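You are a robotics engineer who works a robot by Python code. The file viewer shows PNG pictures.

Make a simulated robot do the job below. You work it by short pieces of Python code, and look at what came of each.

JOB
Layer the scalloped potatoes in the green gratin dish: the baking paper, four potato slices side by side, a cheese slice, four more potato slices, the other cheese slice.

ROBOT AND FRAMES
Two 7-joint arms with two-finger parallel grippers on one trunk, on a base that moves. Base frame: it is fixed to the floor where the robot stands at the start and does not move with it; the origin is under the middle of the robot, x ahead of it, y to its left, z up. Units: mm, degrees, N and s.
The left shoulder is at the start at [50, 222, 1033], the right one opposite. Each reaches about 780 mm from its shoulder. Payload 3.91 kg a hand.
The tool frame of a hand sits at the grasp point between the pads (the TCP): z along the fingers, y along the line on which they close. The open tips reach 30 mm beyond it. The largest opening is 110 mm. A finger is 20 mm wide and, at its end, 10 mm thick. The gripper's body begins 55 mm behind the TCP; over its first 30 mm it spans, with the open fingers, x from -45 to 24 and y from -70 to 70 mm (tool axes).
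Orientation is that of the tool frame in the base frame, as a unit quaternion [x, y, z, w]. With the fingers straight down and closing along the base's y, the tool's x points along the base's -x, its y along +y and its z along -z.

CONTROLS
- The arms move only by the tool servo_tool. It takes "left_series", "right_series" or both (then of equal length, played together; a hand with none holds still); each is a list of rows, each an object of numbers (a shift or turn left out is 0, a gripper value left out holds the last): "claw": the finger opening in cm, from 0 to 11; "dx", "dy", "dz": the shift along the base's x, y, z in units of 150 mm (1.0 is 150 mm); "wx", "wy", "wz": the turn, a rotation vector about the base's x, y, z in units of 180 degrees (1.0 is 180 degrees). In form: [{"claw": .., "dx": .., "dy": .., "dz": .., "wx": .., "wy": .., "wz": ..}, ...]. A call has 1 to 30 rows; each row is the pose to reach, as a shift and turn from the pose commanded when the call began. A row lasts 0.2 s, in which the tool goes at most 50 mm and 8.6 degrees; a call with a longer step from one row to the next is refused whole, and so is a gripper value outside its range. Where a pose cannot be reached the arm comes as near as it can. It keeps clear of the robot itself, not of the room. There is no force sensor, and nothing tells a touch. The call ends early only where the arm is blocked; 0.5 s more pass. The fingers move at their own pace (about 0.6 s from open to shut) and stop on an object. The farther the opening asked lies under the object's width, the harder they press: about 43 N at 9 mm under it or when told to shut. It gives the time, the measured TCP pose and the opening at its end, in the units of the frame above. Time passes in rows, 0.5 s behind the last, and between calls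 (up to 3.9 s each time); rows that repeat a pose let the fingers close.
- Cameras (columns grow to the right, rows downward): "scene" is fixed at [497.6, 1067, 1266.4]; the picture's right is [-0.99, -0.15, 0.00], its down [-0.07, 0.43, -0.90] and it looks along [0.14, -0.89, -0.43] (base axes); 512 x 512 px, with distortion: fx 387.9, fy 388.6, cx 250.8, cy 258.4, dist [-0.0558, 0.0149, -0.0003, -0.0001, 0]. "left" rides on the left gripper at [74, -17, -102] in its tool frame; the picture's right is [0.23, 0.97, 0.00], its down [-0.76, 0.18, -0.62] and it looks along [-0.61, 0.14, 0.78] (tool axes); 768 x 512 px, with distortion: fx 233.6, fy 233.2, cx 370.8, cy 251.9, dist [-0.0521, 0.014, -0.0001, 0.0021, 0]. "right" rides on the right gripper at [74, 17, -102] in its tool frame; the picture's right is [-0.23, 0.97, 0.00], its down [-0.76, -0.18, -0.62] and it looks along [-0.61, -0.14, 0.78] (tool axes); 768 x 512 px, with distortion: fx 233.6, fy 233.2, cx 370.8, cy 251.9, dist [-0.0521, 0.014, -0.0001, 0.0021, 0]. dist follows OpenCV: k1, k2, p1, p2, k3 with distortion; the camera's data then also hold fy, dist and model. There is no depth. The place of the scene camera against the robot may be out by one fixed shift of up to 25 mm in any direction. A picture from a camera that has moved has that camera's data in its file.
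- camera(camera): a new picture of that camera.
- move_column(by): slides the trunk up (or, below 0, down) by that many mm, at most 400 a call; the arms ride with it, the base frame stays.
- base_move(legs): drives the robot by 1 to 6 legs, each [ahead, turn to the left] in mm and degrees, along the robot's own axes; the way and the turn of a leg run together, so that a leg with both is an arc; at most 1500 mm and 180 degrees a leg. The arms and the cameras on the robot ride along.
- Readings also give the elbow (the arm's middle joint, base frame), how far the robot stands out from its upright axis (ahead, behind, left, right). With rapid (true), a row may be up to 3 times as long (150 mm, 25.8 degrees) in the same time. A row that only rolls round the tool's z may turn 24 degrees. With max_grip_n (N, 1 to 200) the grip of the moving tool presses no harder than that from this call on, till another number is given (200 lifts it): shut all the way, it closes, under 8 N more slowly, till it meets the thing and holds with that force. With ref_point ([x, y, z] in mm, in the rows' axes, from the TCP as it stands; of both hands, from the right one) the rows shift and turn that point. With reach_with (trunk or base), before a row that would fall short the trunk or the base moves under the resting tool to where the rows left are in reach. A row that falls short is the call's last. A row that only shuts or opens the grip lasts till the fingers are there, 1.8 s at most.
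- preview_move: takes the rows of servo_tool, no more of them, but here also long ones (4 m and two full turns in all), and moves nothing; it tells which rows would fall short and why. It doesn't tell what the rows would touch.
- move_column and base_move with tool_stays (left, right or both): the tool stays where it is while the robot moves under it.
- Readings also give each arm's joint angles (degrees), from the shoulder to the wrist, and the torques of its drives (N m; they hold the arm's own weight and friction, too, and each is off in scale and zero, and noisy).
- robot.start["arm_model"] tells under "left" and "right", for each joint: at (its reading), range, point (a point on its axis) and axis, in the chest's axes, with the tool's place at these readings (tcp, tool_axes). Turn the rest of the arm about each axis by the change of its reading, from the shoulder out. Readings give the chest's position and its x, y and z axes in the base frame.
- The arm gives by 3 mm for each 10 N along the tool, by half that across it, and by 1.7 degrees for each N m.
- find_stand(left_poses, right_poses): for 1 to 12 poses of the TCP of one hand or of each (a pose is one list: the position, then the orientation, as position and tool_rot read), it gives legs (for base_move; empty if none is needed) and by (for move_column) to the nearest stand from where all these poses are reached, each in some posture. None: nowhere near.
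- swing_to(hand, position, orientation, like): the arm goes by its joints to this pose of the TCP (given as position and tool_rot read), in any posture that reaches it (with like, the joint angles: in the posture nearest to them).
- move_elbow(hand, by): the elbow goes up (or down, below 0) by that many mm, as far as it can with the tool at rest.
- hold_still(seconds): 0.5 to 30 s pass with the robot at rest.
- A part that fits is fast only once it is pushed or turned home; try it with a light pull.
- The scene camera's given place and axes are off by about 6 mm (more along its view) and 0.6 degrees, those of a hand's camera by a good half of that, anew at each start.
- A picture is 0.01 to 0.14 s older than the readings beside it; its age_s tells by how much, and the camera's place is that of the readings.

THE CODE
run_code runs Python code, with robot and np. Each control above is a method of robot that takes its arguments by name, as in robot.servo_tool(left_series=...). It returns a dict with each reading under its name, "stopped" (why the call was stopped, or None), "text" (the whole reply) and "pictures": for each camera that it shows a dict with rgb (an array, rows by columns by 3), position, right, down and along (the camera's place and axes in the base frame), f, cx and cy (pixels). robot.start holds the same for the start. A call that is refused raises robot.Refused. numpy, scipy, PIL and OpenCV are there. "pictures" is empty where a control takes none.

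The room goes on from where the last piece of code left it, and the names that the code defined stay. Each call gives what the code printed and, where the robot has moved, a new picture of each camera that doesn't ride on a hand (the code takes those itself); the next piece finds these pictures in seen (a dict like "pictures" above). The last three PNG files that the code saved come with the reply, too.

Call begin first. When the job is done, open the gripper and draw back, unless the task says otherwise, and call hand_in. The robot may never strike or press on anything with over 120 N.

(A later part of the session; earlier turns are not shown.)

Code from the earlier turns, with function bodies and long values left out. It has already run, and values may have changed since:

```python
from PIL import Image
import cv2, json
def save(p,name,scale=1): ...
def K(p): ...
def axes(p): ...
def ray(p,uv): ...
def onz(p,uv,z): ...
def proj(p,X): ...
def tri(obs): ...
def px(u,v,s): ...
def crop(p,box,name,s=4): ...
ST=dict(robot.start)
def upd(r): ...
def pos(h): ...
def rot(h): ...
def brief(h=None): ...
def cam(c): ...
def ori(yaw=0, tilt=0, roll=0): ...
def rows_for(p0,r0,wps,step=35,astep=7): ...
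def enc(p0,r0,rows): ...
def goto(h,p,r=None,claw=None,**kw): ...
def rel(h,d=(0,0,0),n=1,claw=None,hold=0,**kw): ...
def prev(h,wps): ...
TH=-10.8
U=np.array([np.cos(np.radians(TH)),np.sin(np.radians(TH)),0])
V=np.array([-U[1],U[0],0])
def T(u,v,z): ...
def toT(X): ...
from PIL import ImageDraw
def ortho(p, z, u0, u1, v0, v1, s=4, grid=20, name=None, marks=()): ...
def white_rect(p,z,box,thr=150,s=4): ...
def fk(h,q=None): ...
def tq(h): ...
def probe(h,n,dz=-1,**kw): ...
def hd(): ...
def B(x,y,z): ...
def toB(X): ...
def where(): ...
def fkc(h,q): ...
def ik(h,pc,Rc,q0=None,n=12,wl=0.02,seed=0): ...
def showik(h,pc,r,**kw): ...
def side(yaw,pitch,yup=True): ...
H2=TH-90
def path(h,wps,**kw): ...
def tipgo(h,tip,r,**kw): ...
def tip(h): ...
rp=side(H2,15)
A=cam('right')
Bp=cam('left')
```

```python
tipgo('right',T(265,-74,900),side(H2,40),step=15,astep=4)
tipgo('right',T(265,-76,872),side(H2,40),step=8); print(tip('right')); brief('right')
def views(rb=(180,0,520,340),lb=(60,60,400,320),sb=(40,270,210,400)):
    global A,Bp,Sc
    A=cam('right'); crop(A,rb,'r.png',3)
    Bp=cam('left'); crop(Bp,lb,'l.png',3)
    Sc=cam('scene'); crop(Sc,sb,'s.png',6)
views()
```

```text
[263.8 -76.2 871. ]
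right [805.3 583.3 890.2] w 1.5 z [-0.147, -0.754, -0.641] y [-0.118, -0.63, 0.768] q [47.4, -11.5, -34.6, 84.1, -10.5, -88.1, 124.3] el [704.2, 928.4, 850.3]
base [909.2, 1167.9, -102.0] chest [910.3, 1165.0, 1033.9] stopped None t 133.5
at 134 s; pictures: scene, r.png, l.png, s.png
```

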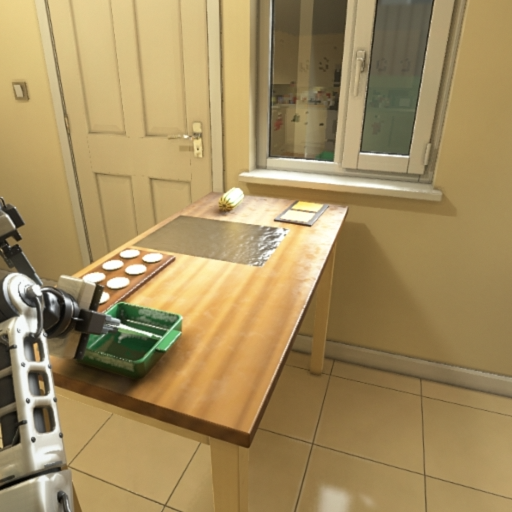

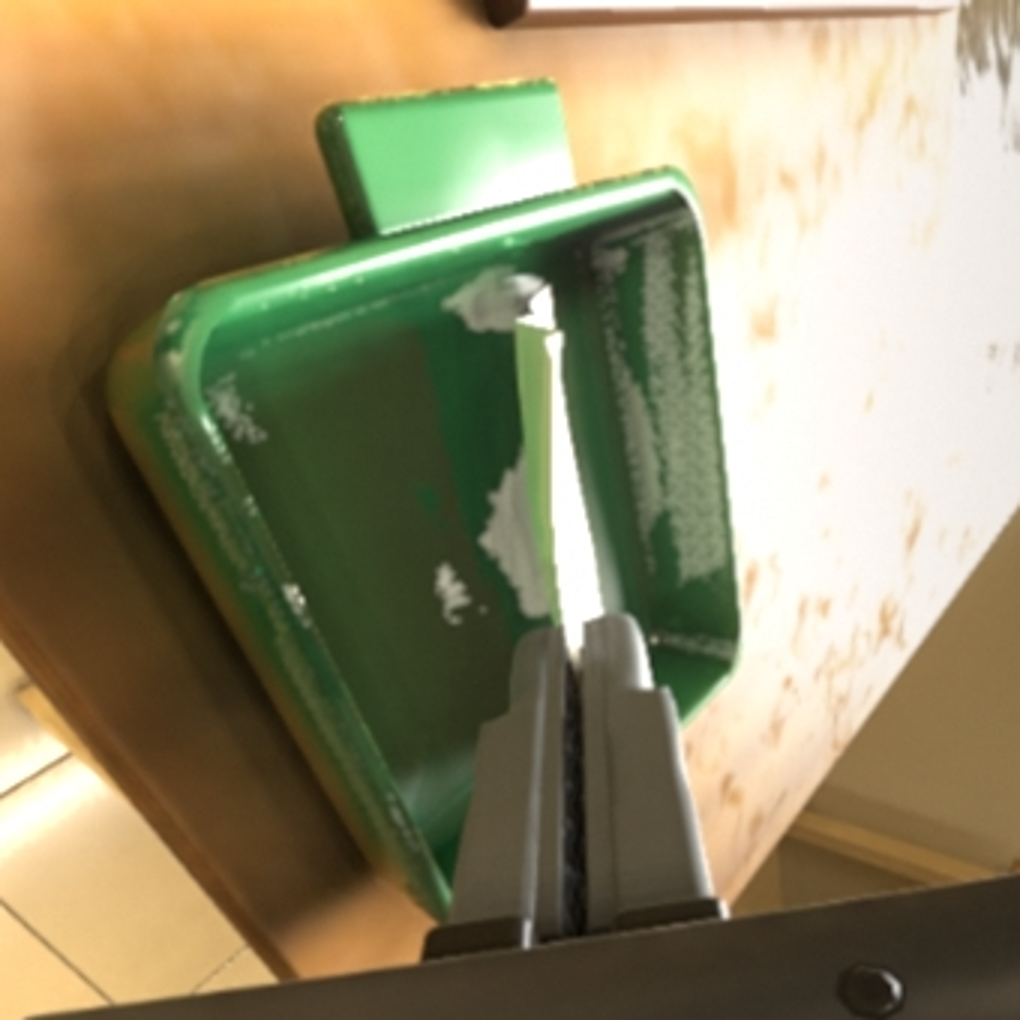

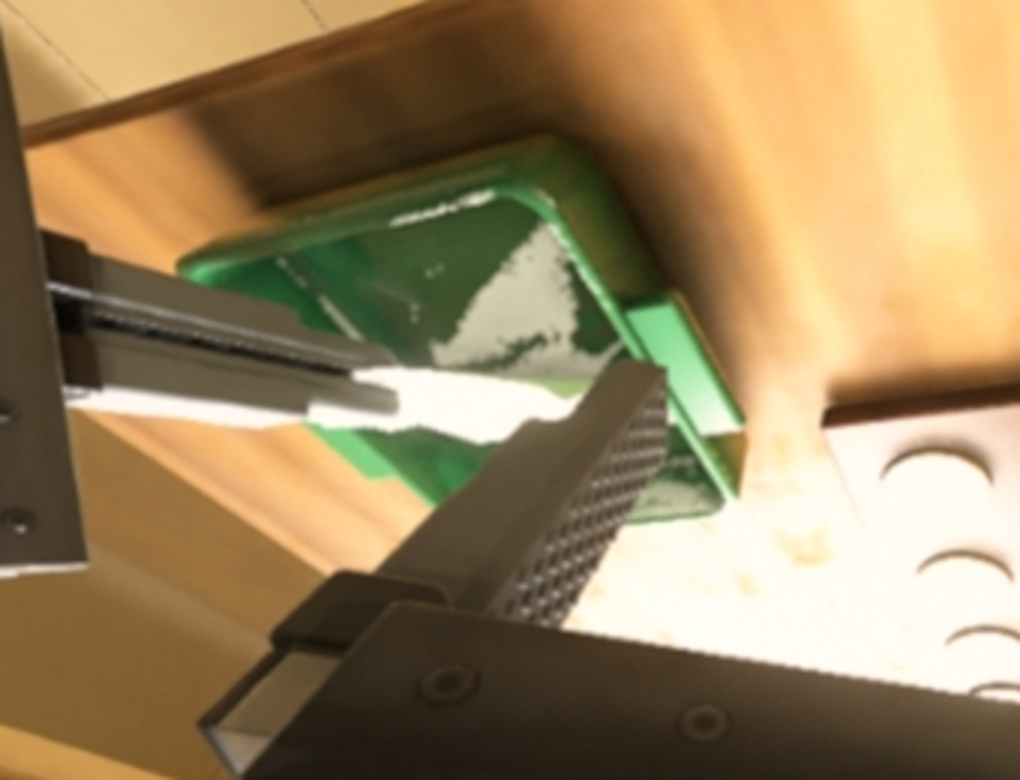

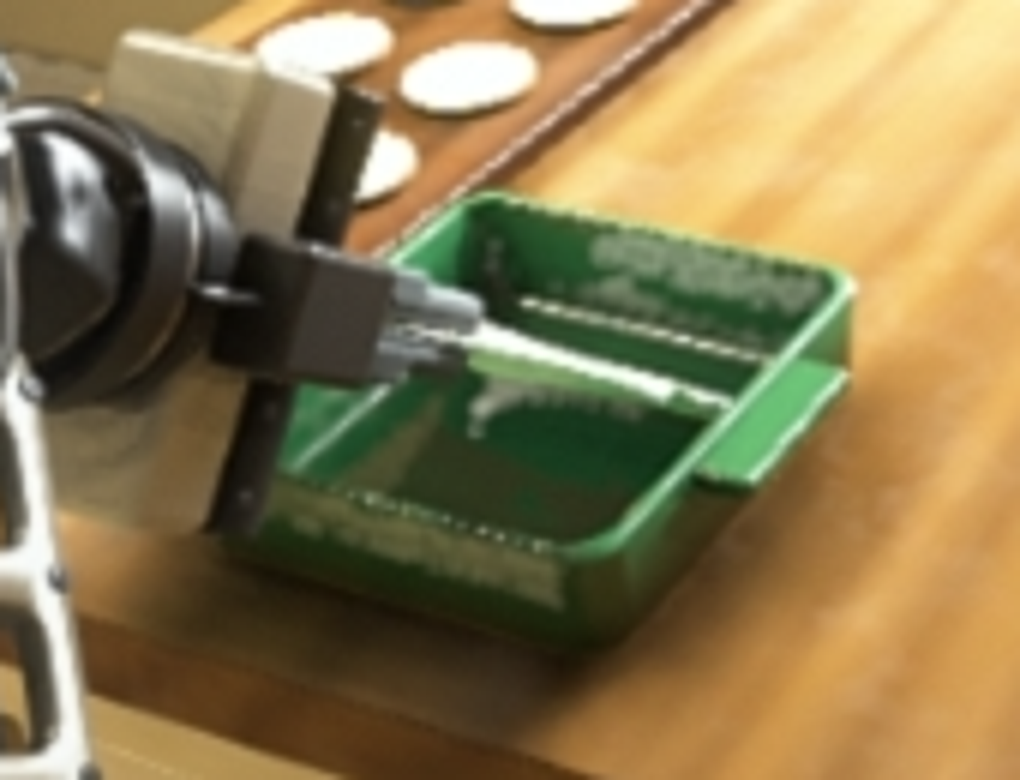

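```python
tipgo('right',T(265,-76,856),side(H2,46),step=5,astep=3)
tipgo('right',T(265,-74,841),side(H2,48),step=4,astep=3); print(tip('right')); brief('right')
views()
```

```text
[264.8 -73.7 840.9]
right [806.1 582.7 863.2] w 1.5 z [-0.127, -0.656, -0.744] y [-0.141, -0.73, 0.668] q [48.2, -13.2, -31.8, 78.5, -7.2, -90.4, 122.6] el [710.2, 924.3, 855.9]
base [909.2, 1167.9, -102.0] chest [910.3, 1165.0, 1033.9] stopped None t 135.9
at 136 s; pictures: scene, r.png, l.png, s.png
```

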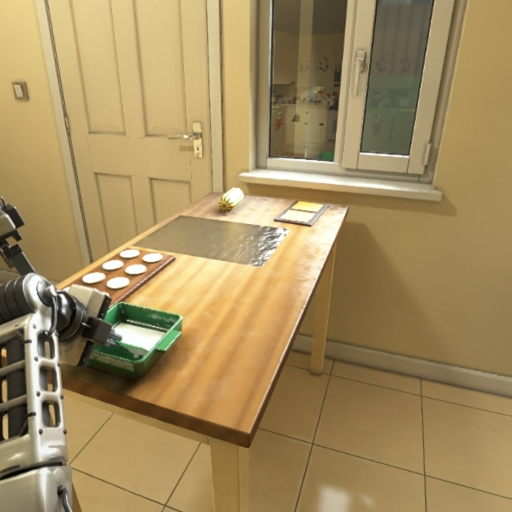

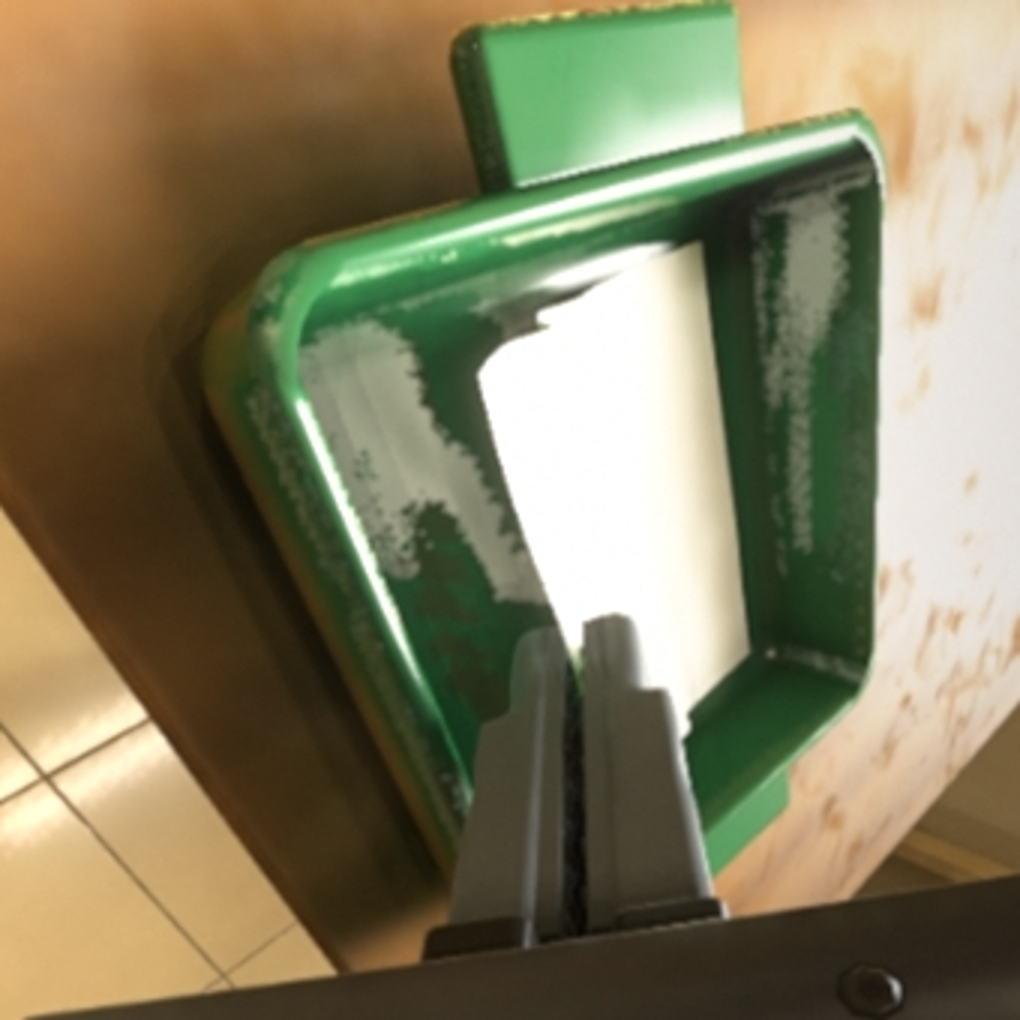

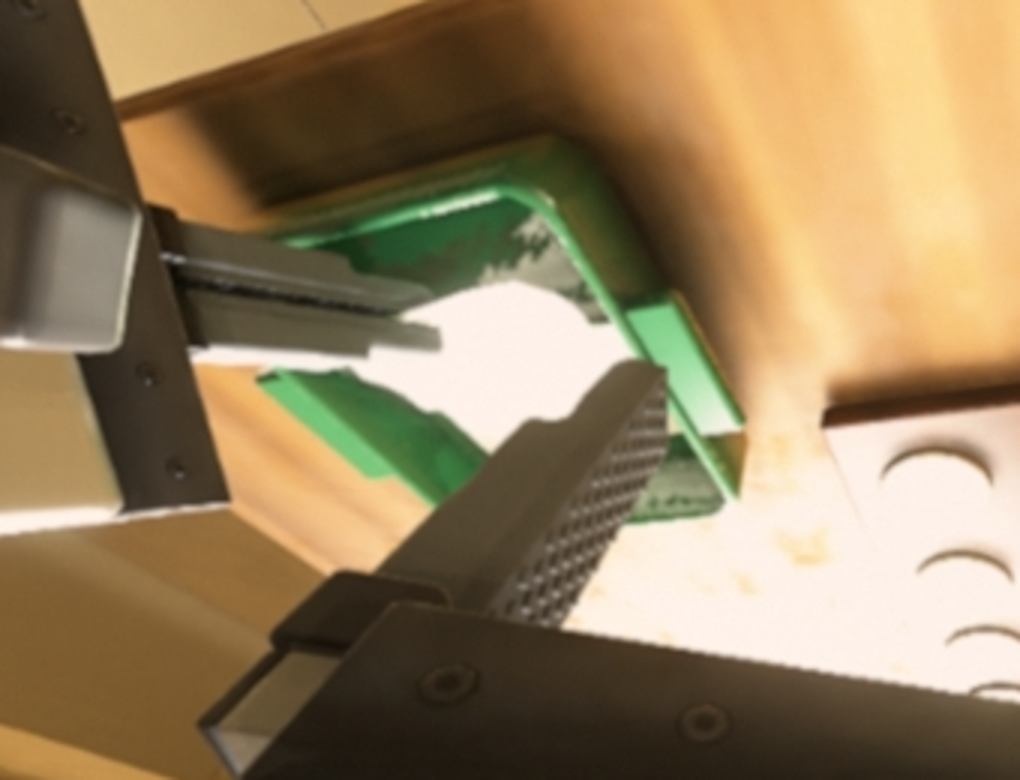

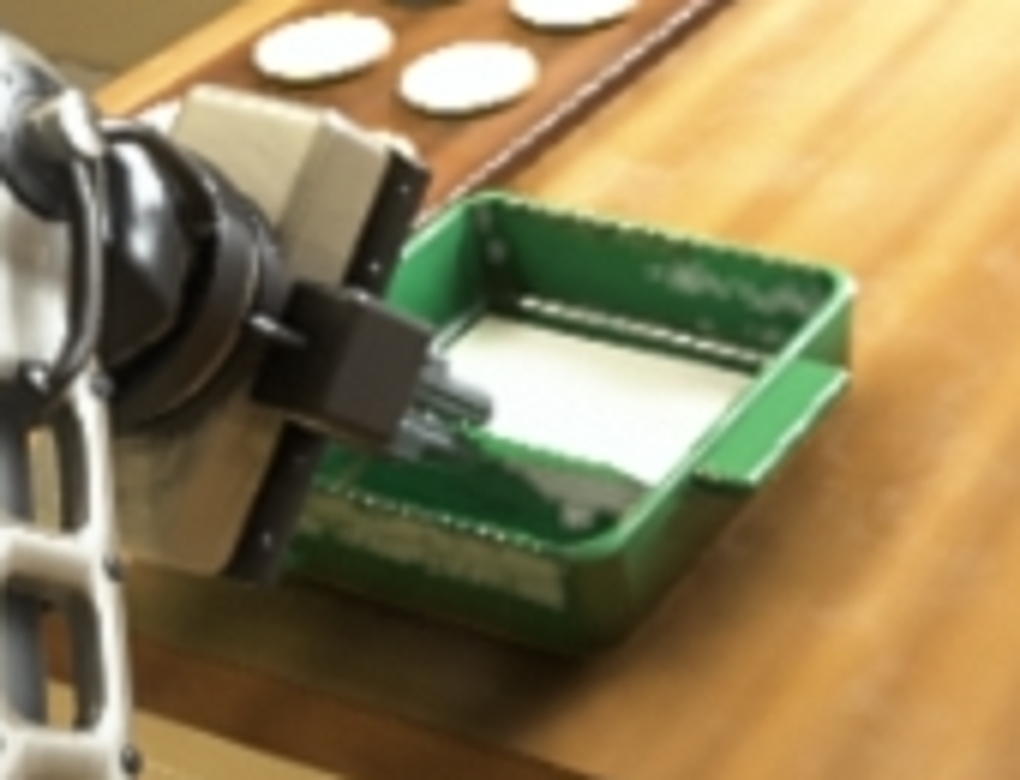

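```python
for v in [(702,241),(750,652)]:
    uv=np.array(px(*v,3))+[180,0]; print([toT(onz(A,uv,z)) for z in (805,810)])
ortho(A,806,170,360,-200,-20,name='o1.png')
ortho(A,840,170,360,-200,-20,name='o2.png')
```

```text
[array([ 325.2, -168.2,  805. ]), array([ 325.6, -162.3,  810. ])]
[array([ 198.2, -171.1,  805. ]), array([ 203.1, -165.1,  810. ])]
at 136 s; pictures: o1.png, o2.png
```

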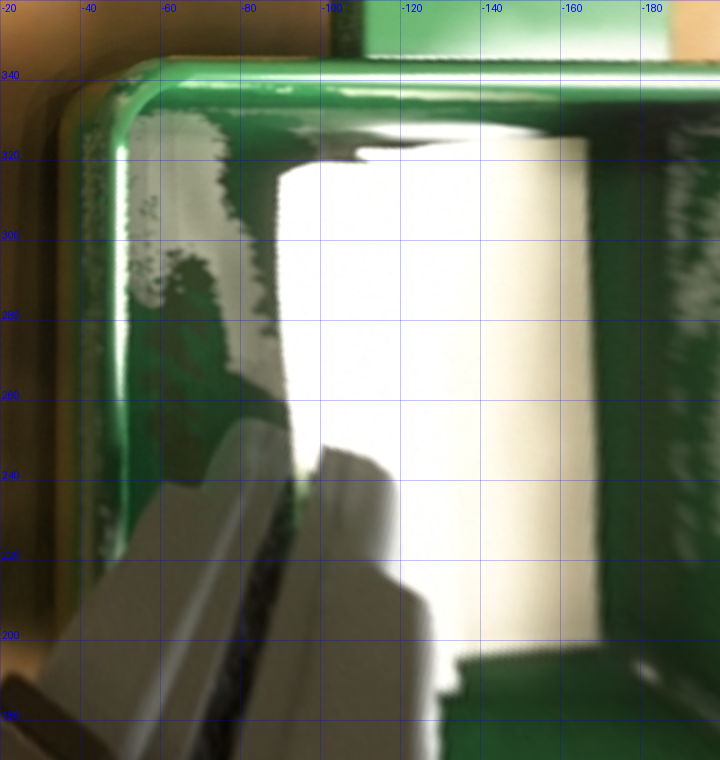

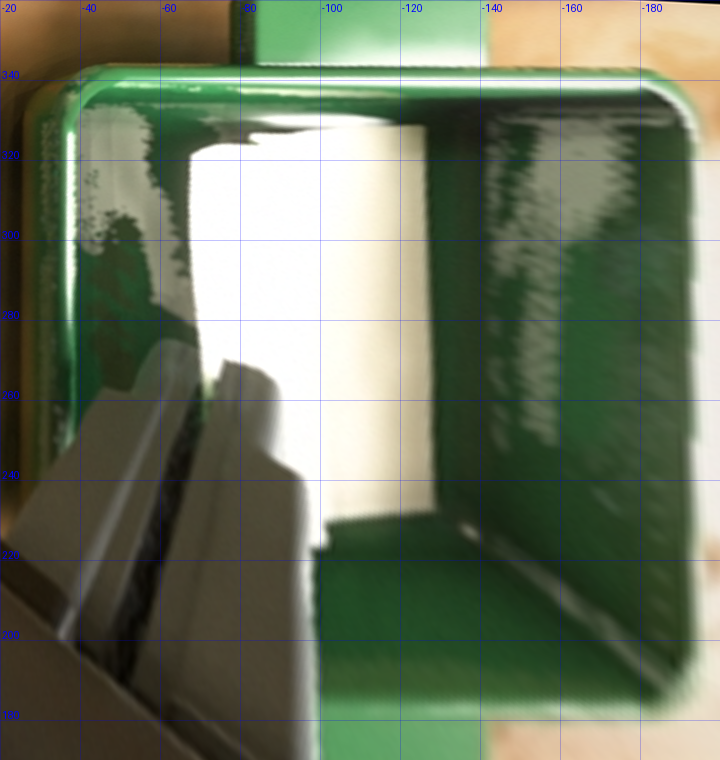

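```python
rel('right',-6*V-1.5*U+np.array([0,0,-2]),n=3); print(tip('right'))
rel('right',claw=10,hold=2)
zt=rot('right').as_matrix()[:,2]
rel('right',-24*zt,n=6,hold=1); print(tip('right'))
views()
```

```text
[263.7 -79.9 838.3]
[263.2 -64.4 854.3]
at 140 s; pictures: scene, r.png, l.png, s.png
```

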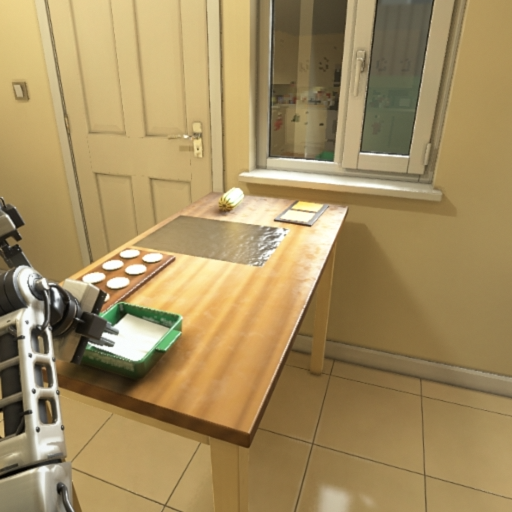

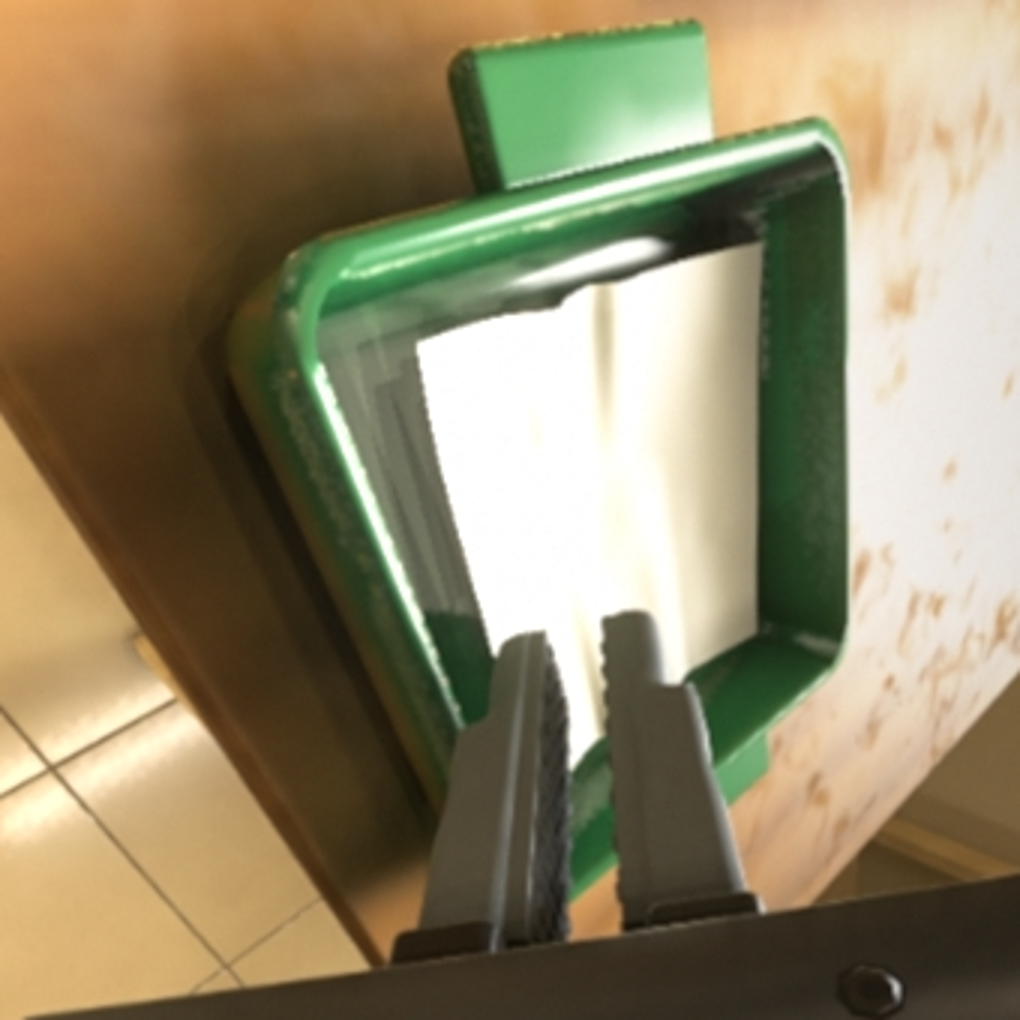

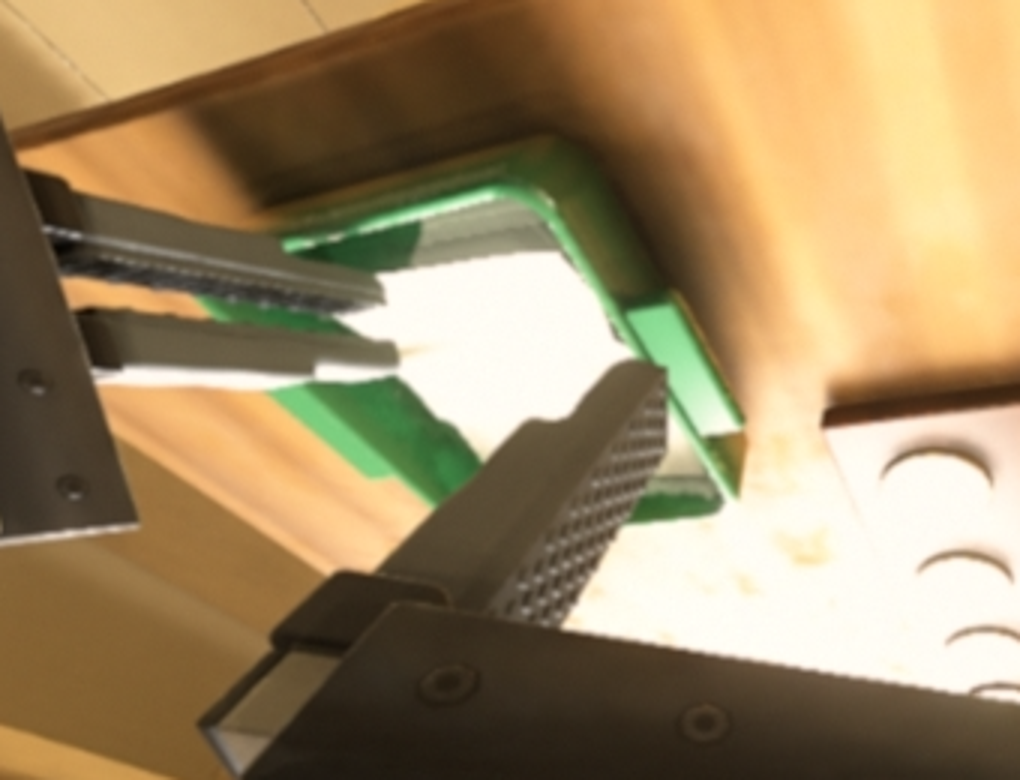

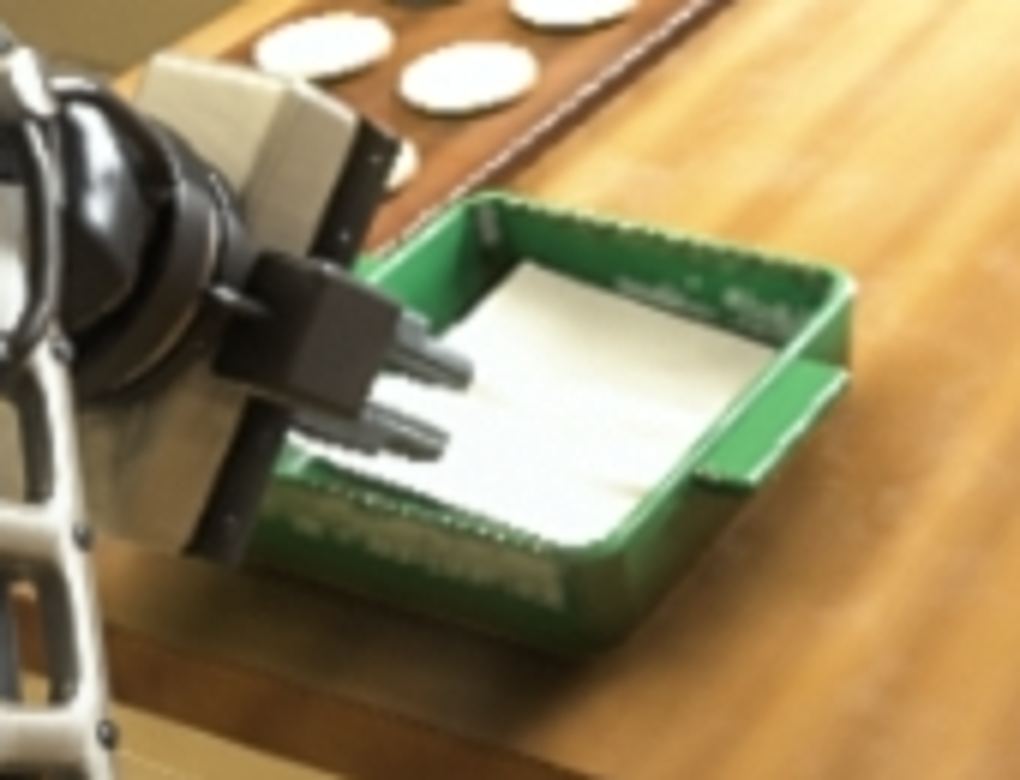

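```python
rel('right',-30*zt+np.array([0,0,15]),n=3)
goto('right',T(150,30,980),side(H2,55)); brief('right')
def swing(h,p,r,like):
    try:
        upd(robot.swing_to(hand=h,position=np.array(p,float).tolist(),orientation=r.as_quat().tolist(),like=[float(x) for x in like]))
    except robot.Refused as e: print('REFUSED',e)
    brief(h)
showik('right',[480,-150,-50],ori(0))
swing('right',B(480,-150,980),ori(hd()),[105,35,-85,85,100,-95,50])
```

```text
right [707.5 686.9 977.4] w 9.3 z [-0.107, -0.559, -0.822] y [-0.156, -0.807, 0.57] q [68.3, 18.1, -42.8, 105.9, 39.6, -115.5, 141.2] el [546.8, 914.4, 940.2]
base [909.2, 1167.9, -102.0] chest [908.2, 1164.5, 1034.7] stopped None t 142.3
right [117.0, 32.0, -103.0, 85.0, -68.0, 94.0, -129.0] margin 21 elbow [ 286.7 -362.9  114.6] e 0.0
right [93.0, 30.0, -68.0, 85.0, 91.0, -114.0, 56.0] margin 1 elbow [ 315.3 -356.5   23.4] e 0.0

right [662.7 729.4 980.1] w 9.3 z [0.001, -0.002, -1.0] y [0.979, -0.204, 0.002] q [103.5, 33.3, -83.8, 86.5, 100.8, -104.0, 55.2] el [486.2, 943.3, 1096.7]
base [909.2, 1167.9, -102.0] chest [908.8, 1165.1, 1033.7] stopped None t 144.4
at 144 s; pictures: scene
```

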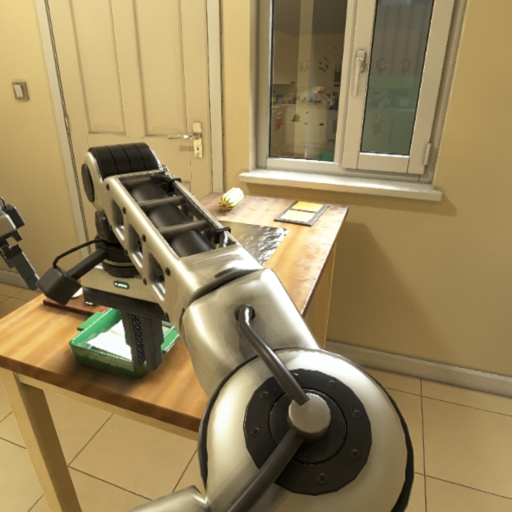

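```python
goto('left',None,ori(H2+0,15))
goto('left',B(520,220,1080),ori(hd(),45)); brief('left')
q=np.array(ST['left_joint angles']); like=q.copy(); like[4]+=180; like[5]*=-1; like[6]+=180; print(like)
swing('left',B(480,200,1020),ori(hd()),[115,35,-100,85,110,-95,50])
where()
```

```text
left [1014.3  612.9 1079.2] w 110.0 z [-0.15, -0.691, -0.707] y [0.976, -0.216, 0.004] q [111.0, 51.4, -80.9, 107.3, -106.9, 84.9, -125.2] el [1293.7, 841.1, 1112.8]
base [909.2, 1167.9, -102.0] chest [910.0, 1165.0, 1035.1] stopped None t 147.0
[111.   51.4 -80.9 107.3  73.1 -84.9  54.8]
left [1004.3  656.  1020.3] w 110.0 z [0.004, 0.001, -1.0] y [0.978, -0.207, 0.004] q [115.2, 37.9, -94.6, 83.6, 108.7, -103.2, 47.0] el [1230.3, 817.5, 1137.5]
base [909.2, 1167.9, -102.0] chest [909.9, 1165.1, 1035.1] stopped None t 152.8
robot T [256.5 540.5] rel heading -91.2 out [527.0, 293.0, 454.0, 435.0] stopped None chest 1035.1
at 153 s; pictures: scene
```

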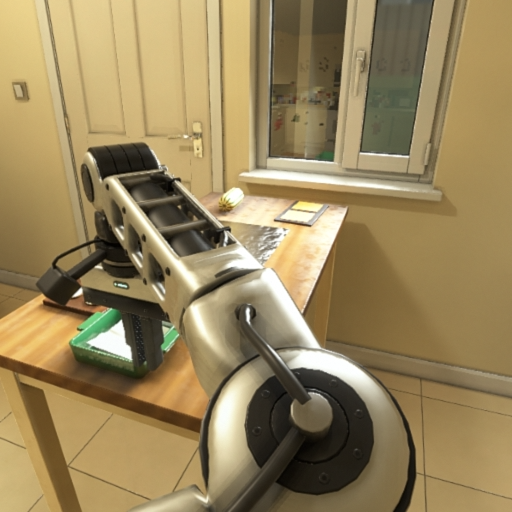

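```python
upd(robot.base_move(legs=[[0,91.2],[670,0],[0,-90]])); where()
b=toT(B(0,0,0))
upd(robot.base_move(legs=[[0,float(TH-90-hd())],[float(b[1]+270),0],[0,-90]])); where(); brief()
A=cam('right'); save(A,'r.png',1.5)
```

```text
robot T [916.5 539.2] rel heading -89.8 out [526.0, 293.0, 454.0, 435.0] stopped None chest 1034.4
robot T [ 913.9 -261. ] rel heading 179.3 out [526.0, 293.0, 455.0, 435.0] stopped None chest 1034.9
left [ 898.6  153.8 1019.4] w 110.0 z [-0.003, -0.006, -1.0] y [-0.199, -0.98, 0.006] q [115.0, 38.0, -94.4, 83.6, 108.4, -103.3, 46.9] el [1060.6, -71.0, 1138.6]
right [968.  498.5 979.5] w 9.3 z [-0.002, 0.002, -1.0] y [-0.197, -0.98, -0.002] q [103.2, 33.5, -83.6, 86.9, 100.4, -104.0, 55.4] el [1182.3, 679.6, 1097.8]
base [1404.8, 257.4, 168.5] chest [1406.0, 255.4, 1034.9] stopped None t 172.7
at 173 s; pictures: scene, r.png
```

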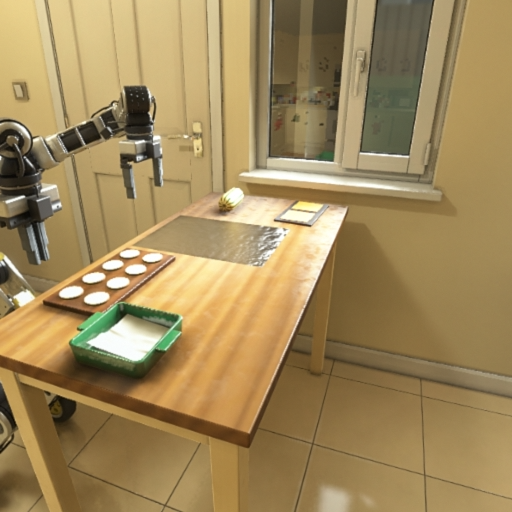

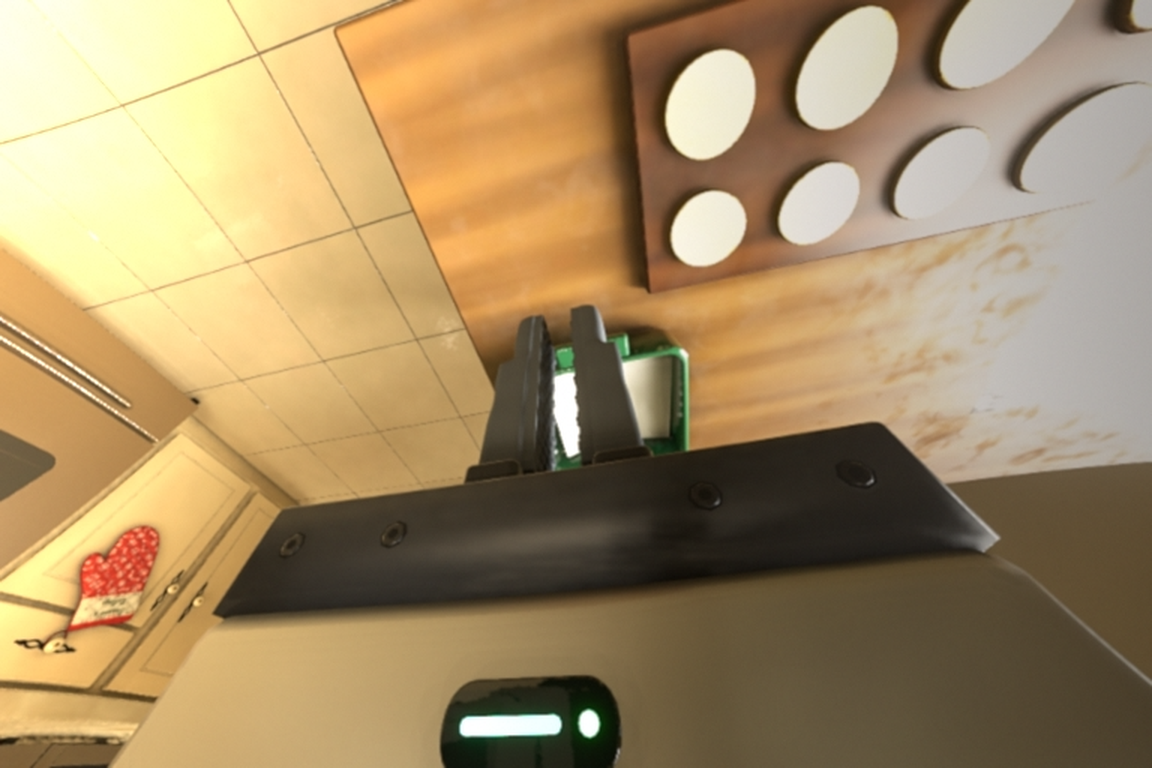

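```python
upd(robot.base_move(legs=[[100,0]])); where()
H3=TH+180
goto('left',T(400,-620,1020),ori(H3))
PR=[]
for p in [(290,-110,960),(230,-150,940),(430,-230,950),(430,-400,950),(490,-320,940)]:
    goto('right',T(*p),ori(H3),claw=110); PR.append(cam('right'))
brief('right')
ortho(PR[2],815,370,550,-480,-150,s=3,name='o1.png')
ortho(PR[3],815,370,550,-480,-150,s=3,name='o2.png')
ortho(PR[1],842,170,360,-200,-10,name='o3.png')
```

```text
robot T [ 817.2 -263.9] rel heading 179.3 out [527.0, 293.0, 454.0, 435.0] stopped None chest 1035.0
right [976.6 280.1 940.8] w 110.2 z [-0.002, -0.002, -1.0] y [-0.187, -0.982, 0.002] q [101.0, 4.2, -82.4, 100.0, 102.2, -96.2, 96.6] el [1017.4, 558.8, 1092.5]
base [1308.8, 272.7, 168.6] chest [1309.0, 274.3, 1035.0] stopped None t 182.2
at 182 s; pictures: scene, o1.png, o2.png, o3.png
```

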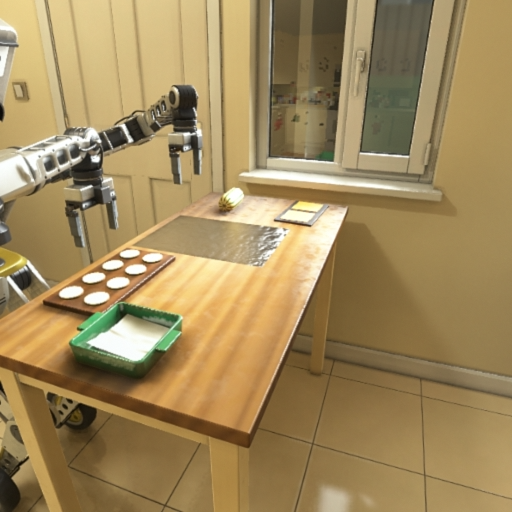

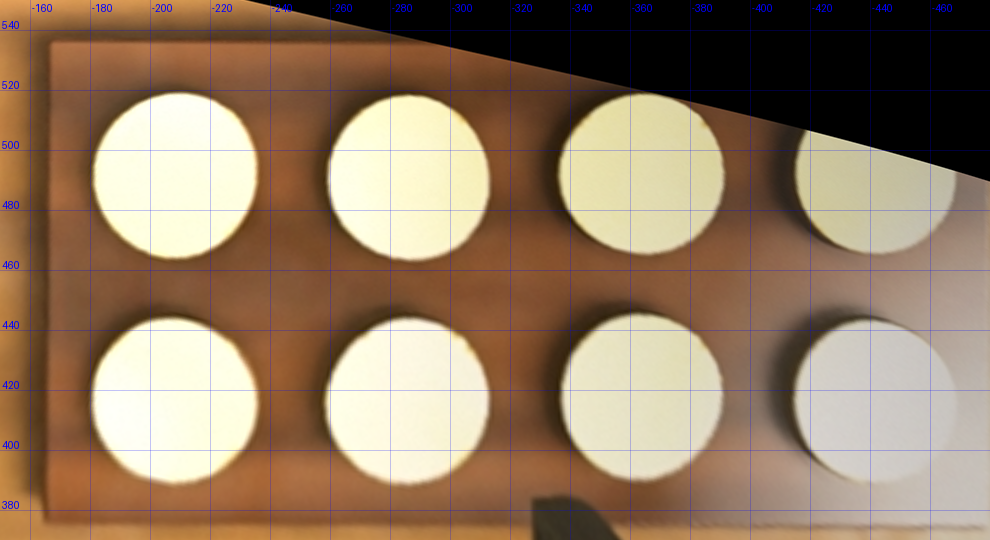

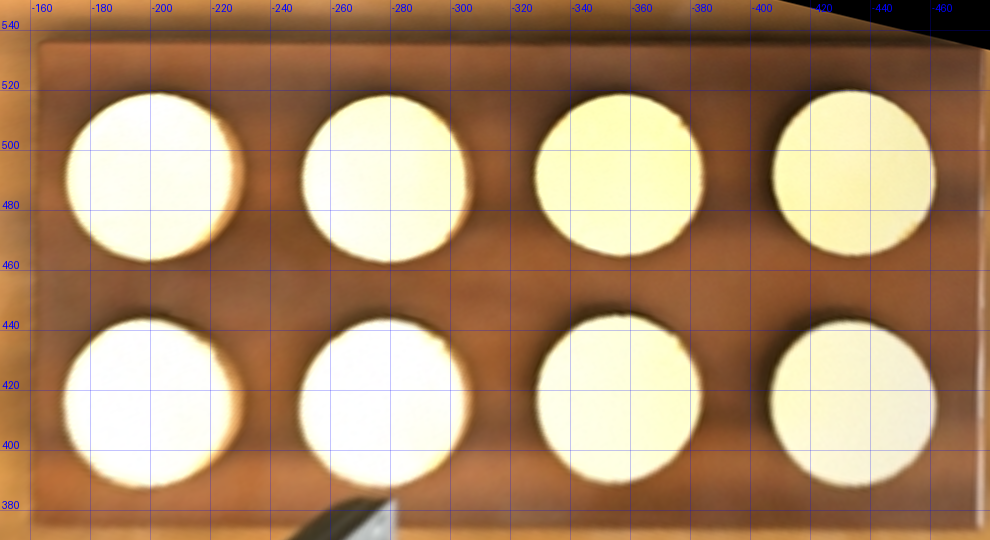

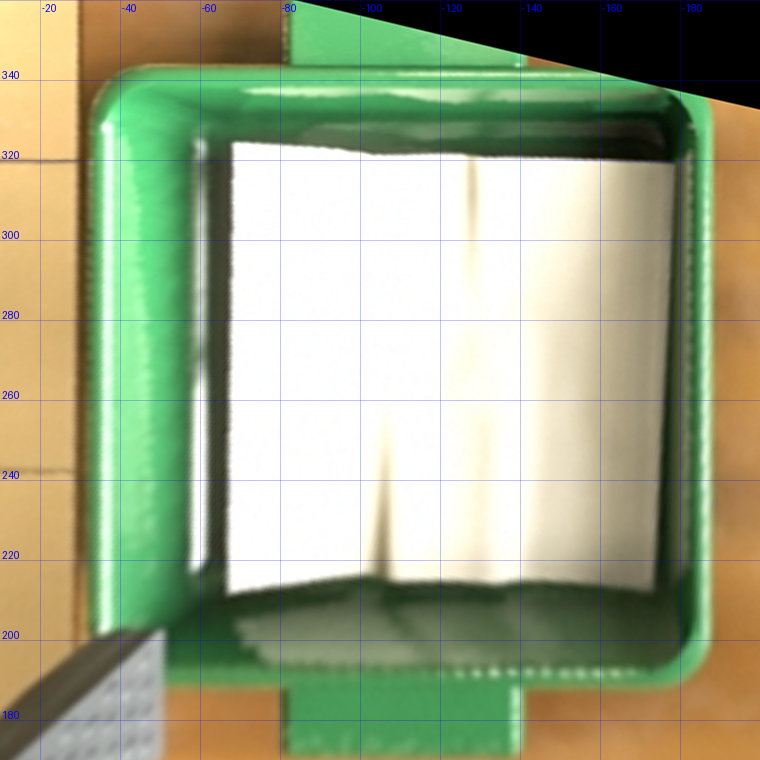

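```python
def blobs(p,z,box,s=3,amin=1500,amax=3200):
    u0,u1,v0,v1=box
    a=ortho(p,z,*box,s=s)
    g=a[...,1].astype(float)
    out=[]
    thr=(np.percentile(g,25)+np.percentile(g,85))/2+10
    m=cv2.morphologyEx((g>thr).astype(np.uint8),cv2.MORPH_OPEN,np.ones((5,5),np.uint8))
    n,lab,st,ce=cv2.connectedComponentsWithStats(m)
    for k in range(1,n):
        if amin<st[k,4]/s/s<amax:
            out.append([u1-(ce[k][1]+.5)/s,v1-(ce[k][0]+.5)/s,2*np.sqrt(st[k,4]/np.pi)/s])
    return np.array(sorted(out,key=lambda o:(-round(o[0]/70),-o[1])))
for z in (815,820,825):
    print(z)
    for p in PR[2:]: print(blobs(p,z,(380,530,-400,-170)).round(1).tolist())
def hp(a): 
    g=cv2.cvtColor(a,cv2.COLOR_RGB2GRAY).astype(np.float32); return cv2.GaussianBlur(g,(0,0),1.5)-cv2.GaussianBlur(g,(0,0),8)
def height(pa,pb,box,zs):
    sc=[]
    for z in zs:
        a=hp(ortho(pa,z,*box,s=2))[10:-10,10:-10];b=hp(ortho(pb,z,*box,s=2))[10:-10,10:-10]
        sc.append((a*b).sum()/np.sqrt((a*a).sum()*(b*b).sum()))
    i=int(np.argmax(sc));return zs[i],round(float(sc[i]),2)
print(height(PR[2],PR[3],(300,365,-330,-290),np.arange(785,830,1.)))
for p in (PR[0],PR[1],PR[2]): print(toT(p['position']))
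ortho(PR[0],800,160,400,-200,30,s=3,name='o1.png')
ortho(PR[2],800,160,560,-200,30,s=2,name='o2.png')
ortho(PR[1],800,160,400,-200,30,s=3,name='o3.png')
```

```text
815
[[491.6, -208.6, 54.4], [490.5, -286.4, 53.9], [491.9, -364.1, 53.2], [416.2, -208.1, 54.6], [416.0, -286.0, 54.2], [417.7, -363.9, 53.5]]
[[491.0, -200.4, 55.6], [490.0, -278.5, 54.8], [491.4, -356.6, 54.2], [415.2, -199.6, 56.2], [415.3, -277.8, 55.5], [417.0, -356.0, 54.6]]
[[488.1, -202.9, 55.4], [487.1, -281.3, 54.6], [488.5, -359.9, 53.9], [409.2, -203.5, 52.8], [411.9, -280.9, 55.0], [413.8, -359.4, 54.0]]
820
[[491.9, -209.5, 53.3], [490.8, -285.6, 52.7], [492.2, -361.7, 52.1], [418.1, -208.9, 53.5], [417.9, -285.2, 53.0], [419.5, -361.5, 52.4]]
[[491.3, -205.0, 54.4], [490.3, -281.4, 53.7], [491.7, -357.9, 53.1], [417.1, -204.2, 55.0], [417.1, -280.8, 54.3], [418.9, -357.4, 53.5]]
[[489.7, -205.9, 54.2], [488.7, -282.6, 53.4], [490.2, -359.3, 52.8], [412.3, -206.2, 51.7], [415.3, -282.1, 53.8], [417.1, -358.9, 52.8]]
825
[[492.2, -210.3, 52.2], [491.1, -284.7, 51.6], [492.4, -359.2, 51.0], [419.9, -209.8, 52.3], [419.8, -284.4, 51.9], [421.4, -359.0, 51.3]]
[[491.6, -209.6, 53.2], [490.6, -284.4, 52.5], [492.0, -359.3, 51.9], [419.0, -208.8, 53.8], [419.0, -283.7, 53.2], [420.7, -358.7, 52.3]]
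[[491.4, -208.8, 53.0], [490.5, -283.8, 52.2], [491.9, -358.8, 51.6], [415.4, -208.9, 50.8], [418.6, -283.3, 52.5], [420.4, -358.4, 51.6]]
(np.float64(807.0), 0.89)
[ 362.  -126.8 1059.2]
[ 304.9 -164.  1040.8]
[ 504.5 -248.2 1050.7]
at 182 s; pictures: o1.png, o2.png, o3.png
```

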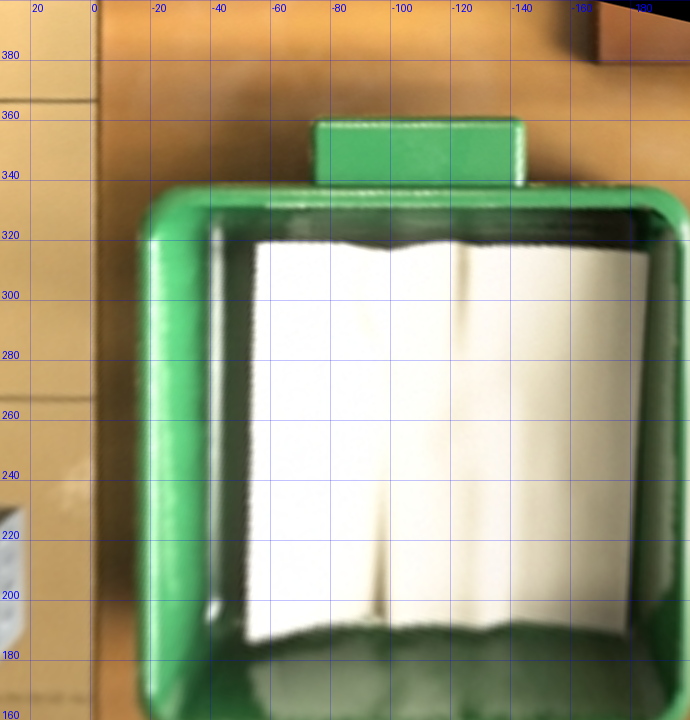

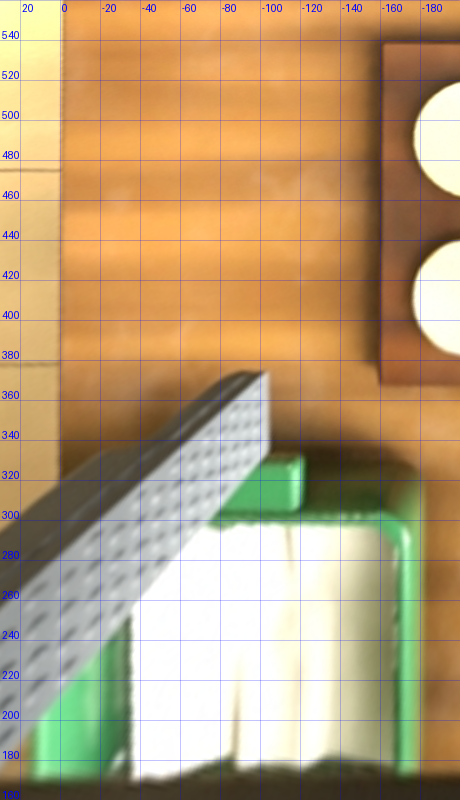

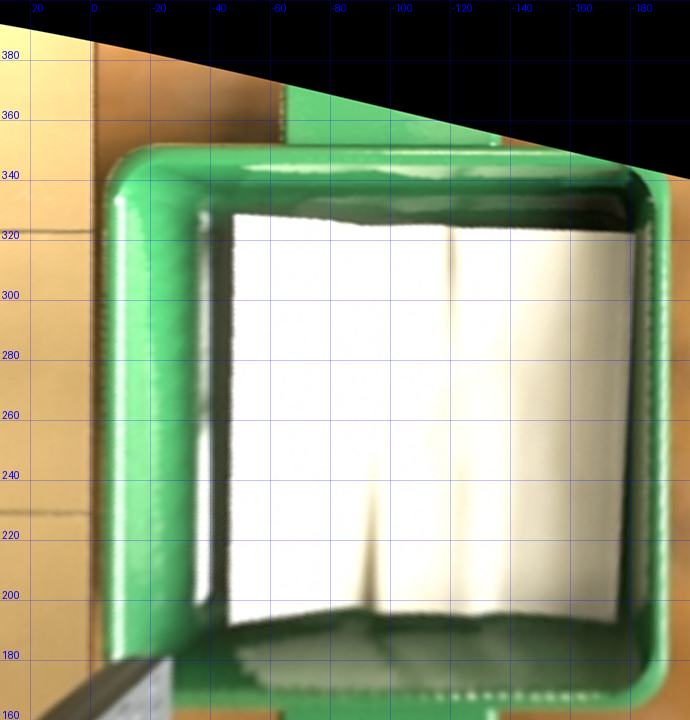

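```python
def tool_ortho(p,h,s=8,box=(-30,30,-75,75),z=30):
    x0,x1,y0,y1=box
    xs=x1-(np.arange(int((x1-x0)*s))+.5)/s; ys=y0+(np.arange(int((y1-y0)*s))+.5)/s
    XX,YY=np.meshgrid(xs,ys,indexing='ij')
    X=np.stack([XX,YY,np.full_like(XX,z)],-1).reshape(-1,3)@rot(h).as_matrix().T+pos(h)
    uv=proj(p,X).reshape(XX.shape+(2,)).astype(np.float32)
    im=Image.fromarray(cv2.remap(p['rgb'],uv[...,0],uv[...,1],cv2.INTER_CUBIC));d=ImageDraw.Draw(im,'RGBA')
    w=ST[h+'_width']/2
    for sg in(-1,1):
        ya,yb=sorted([sg*w,sg*(w+10)])
        d.rectangle([(ya-y0)*s,(x1-10)*s,(yb-y0)*s,(x1+10)*s],outline=(255,0,0,255))
    return im
a=tool_ortho(cam('left'),'left');b=tool_ortho(cam('right'),'right')
im=Image.new('RGB',(a.width,a.height*2));im.paste(a,(0,0));im.paste(b,(0,a.height));im.save('t.png')
p=cam('right');print(rot('right').inv().apply(p['position']-pos('right')))
```

```text
[  74.3   17.7 -100.5]
at 182 s; pictures: t.png
```

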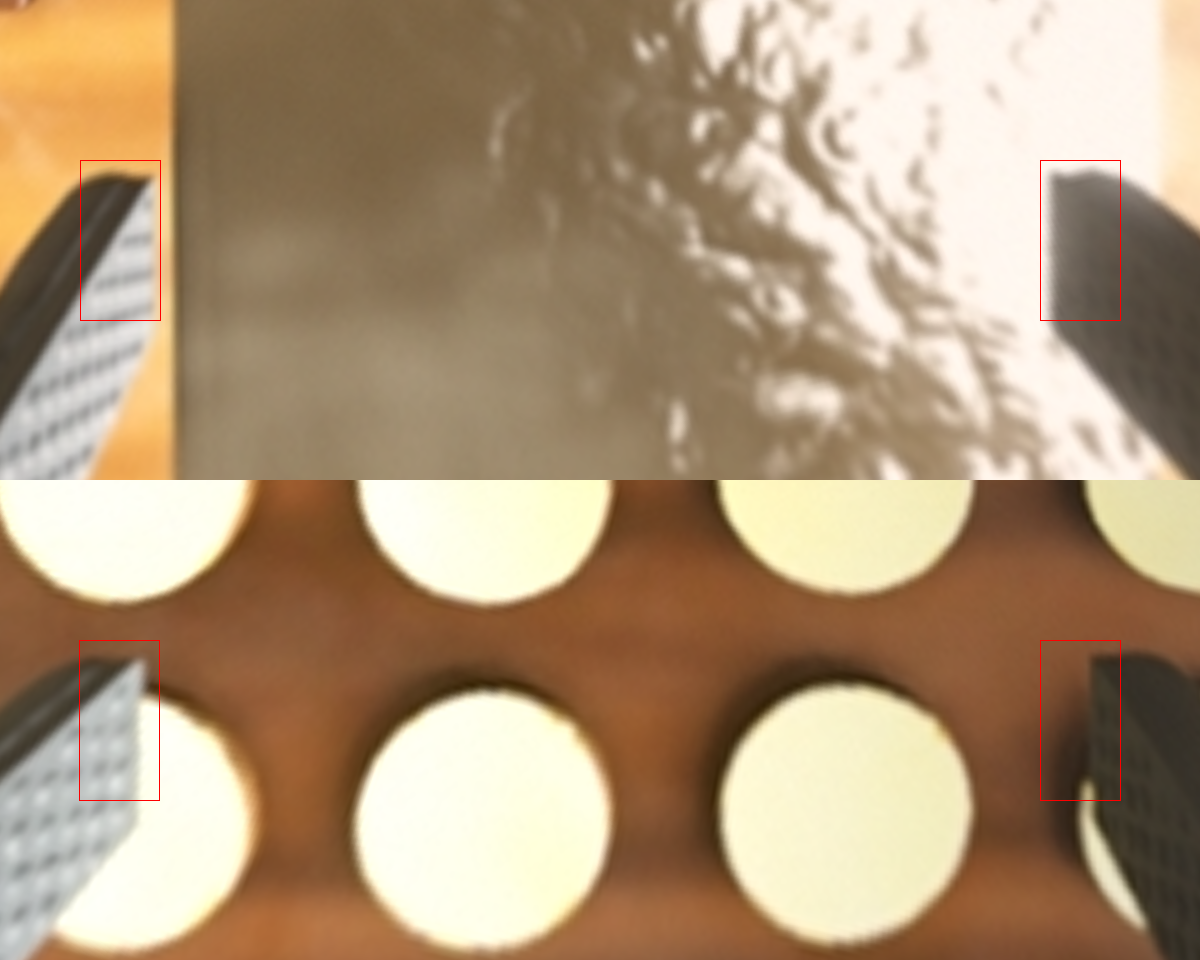

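```python
CORR={'right':np.array([-2,-3,7.3]),'left':np.array([0.7,0,1.0])}
MOUNT={}
for h in CORR:
    p=upd(robot.camera(camera=h))['pictures'][h]; MOUNT[h]=rot(h).as_matrix().T@axes(p)
def fix(p,h):
    if h in CORR and not p.get('fixed'):
        p['position']=p['position']+axes(p)@MOUNT[h].T@CORR[h]; p['fixed']=True
    return p
def cam(c): return fix(upd(robot.camera(camera=c))['pictures'][c],c)
for p in PR: fix(p,'right')
for p in PR[2:]: print(blobs(p,818,(380,530,-480,-170)).round(1).tolist())
SL=blobs(PR[3],818,(380,530,-480,-170))
for z in (838,842):
  pass
ortho(PR[0],840,160,360,-200,-10,name='o1.png')
ortho(PR[1],840,160,360,-200,-10,name='o2.png')
ortho(PR[0],806,160,360,-200,-10,name='o3.png')
```

```text
[[490.1, -207.4, 52.1], [489.1, -281.7, 51.6], [490.4, -356.1, 51.0], [418.0, -206.8, 52.3], [417.8, -281.3, 51.9], [419.4, -355.9, 51.3]]
[[489.6, -206.8, 53.2], [488.6, -281.5, 52.4], [490.0, -356.3, 51.9], [490.6, -430.9, 51.4], [417.1, -206.1, 53.7], [417.1, -280.9, 53.1], [418.8, -355.7, 52.2], [417.2, -430.6, 51.8]]
[[489.5, -206.0, 53.1], [488.5, -280.9, 52.3], [489.9, -355.8, 51.7], [490.6, -430.6, 51.1], [413.3, -203.0, 54.9], [416.8, -280.5, 52.7], [418.6, -355.4, 51.8]]
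at 182 s; pictures: o1.png, o2.png, o3.png
```

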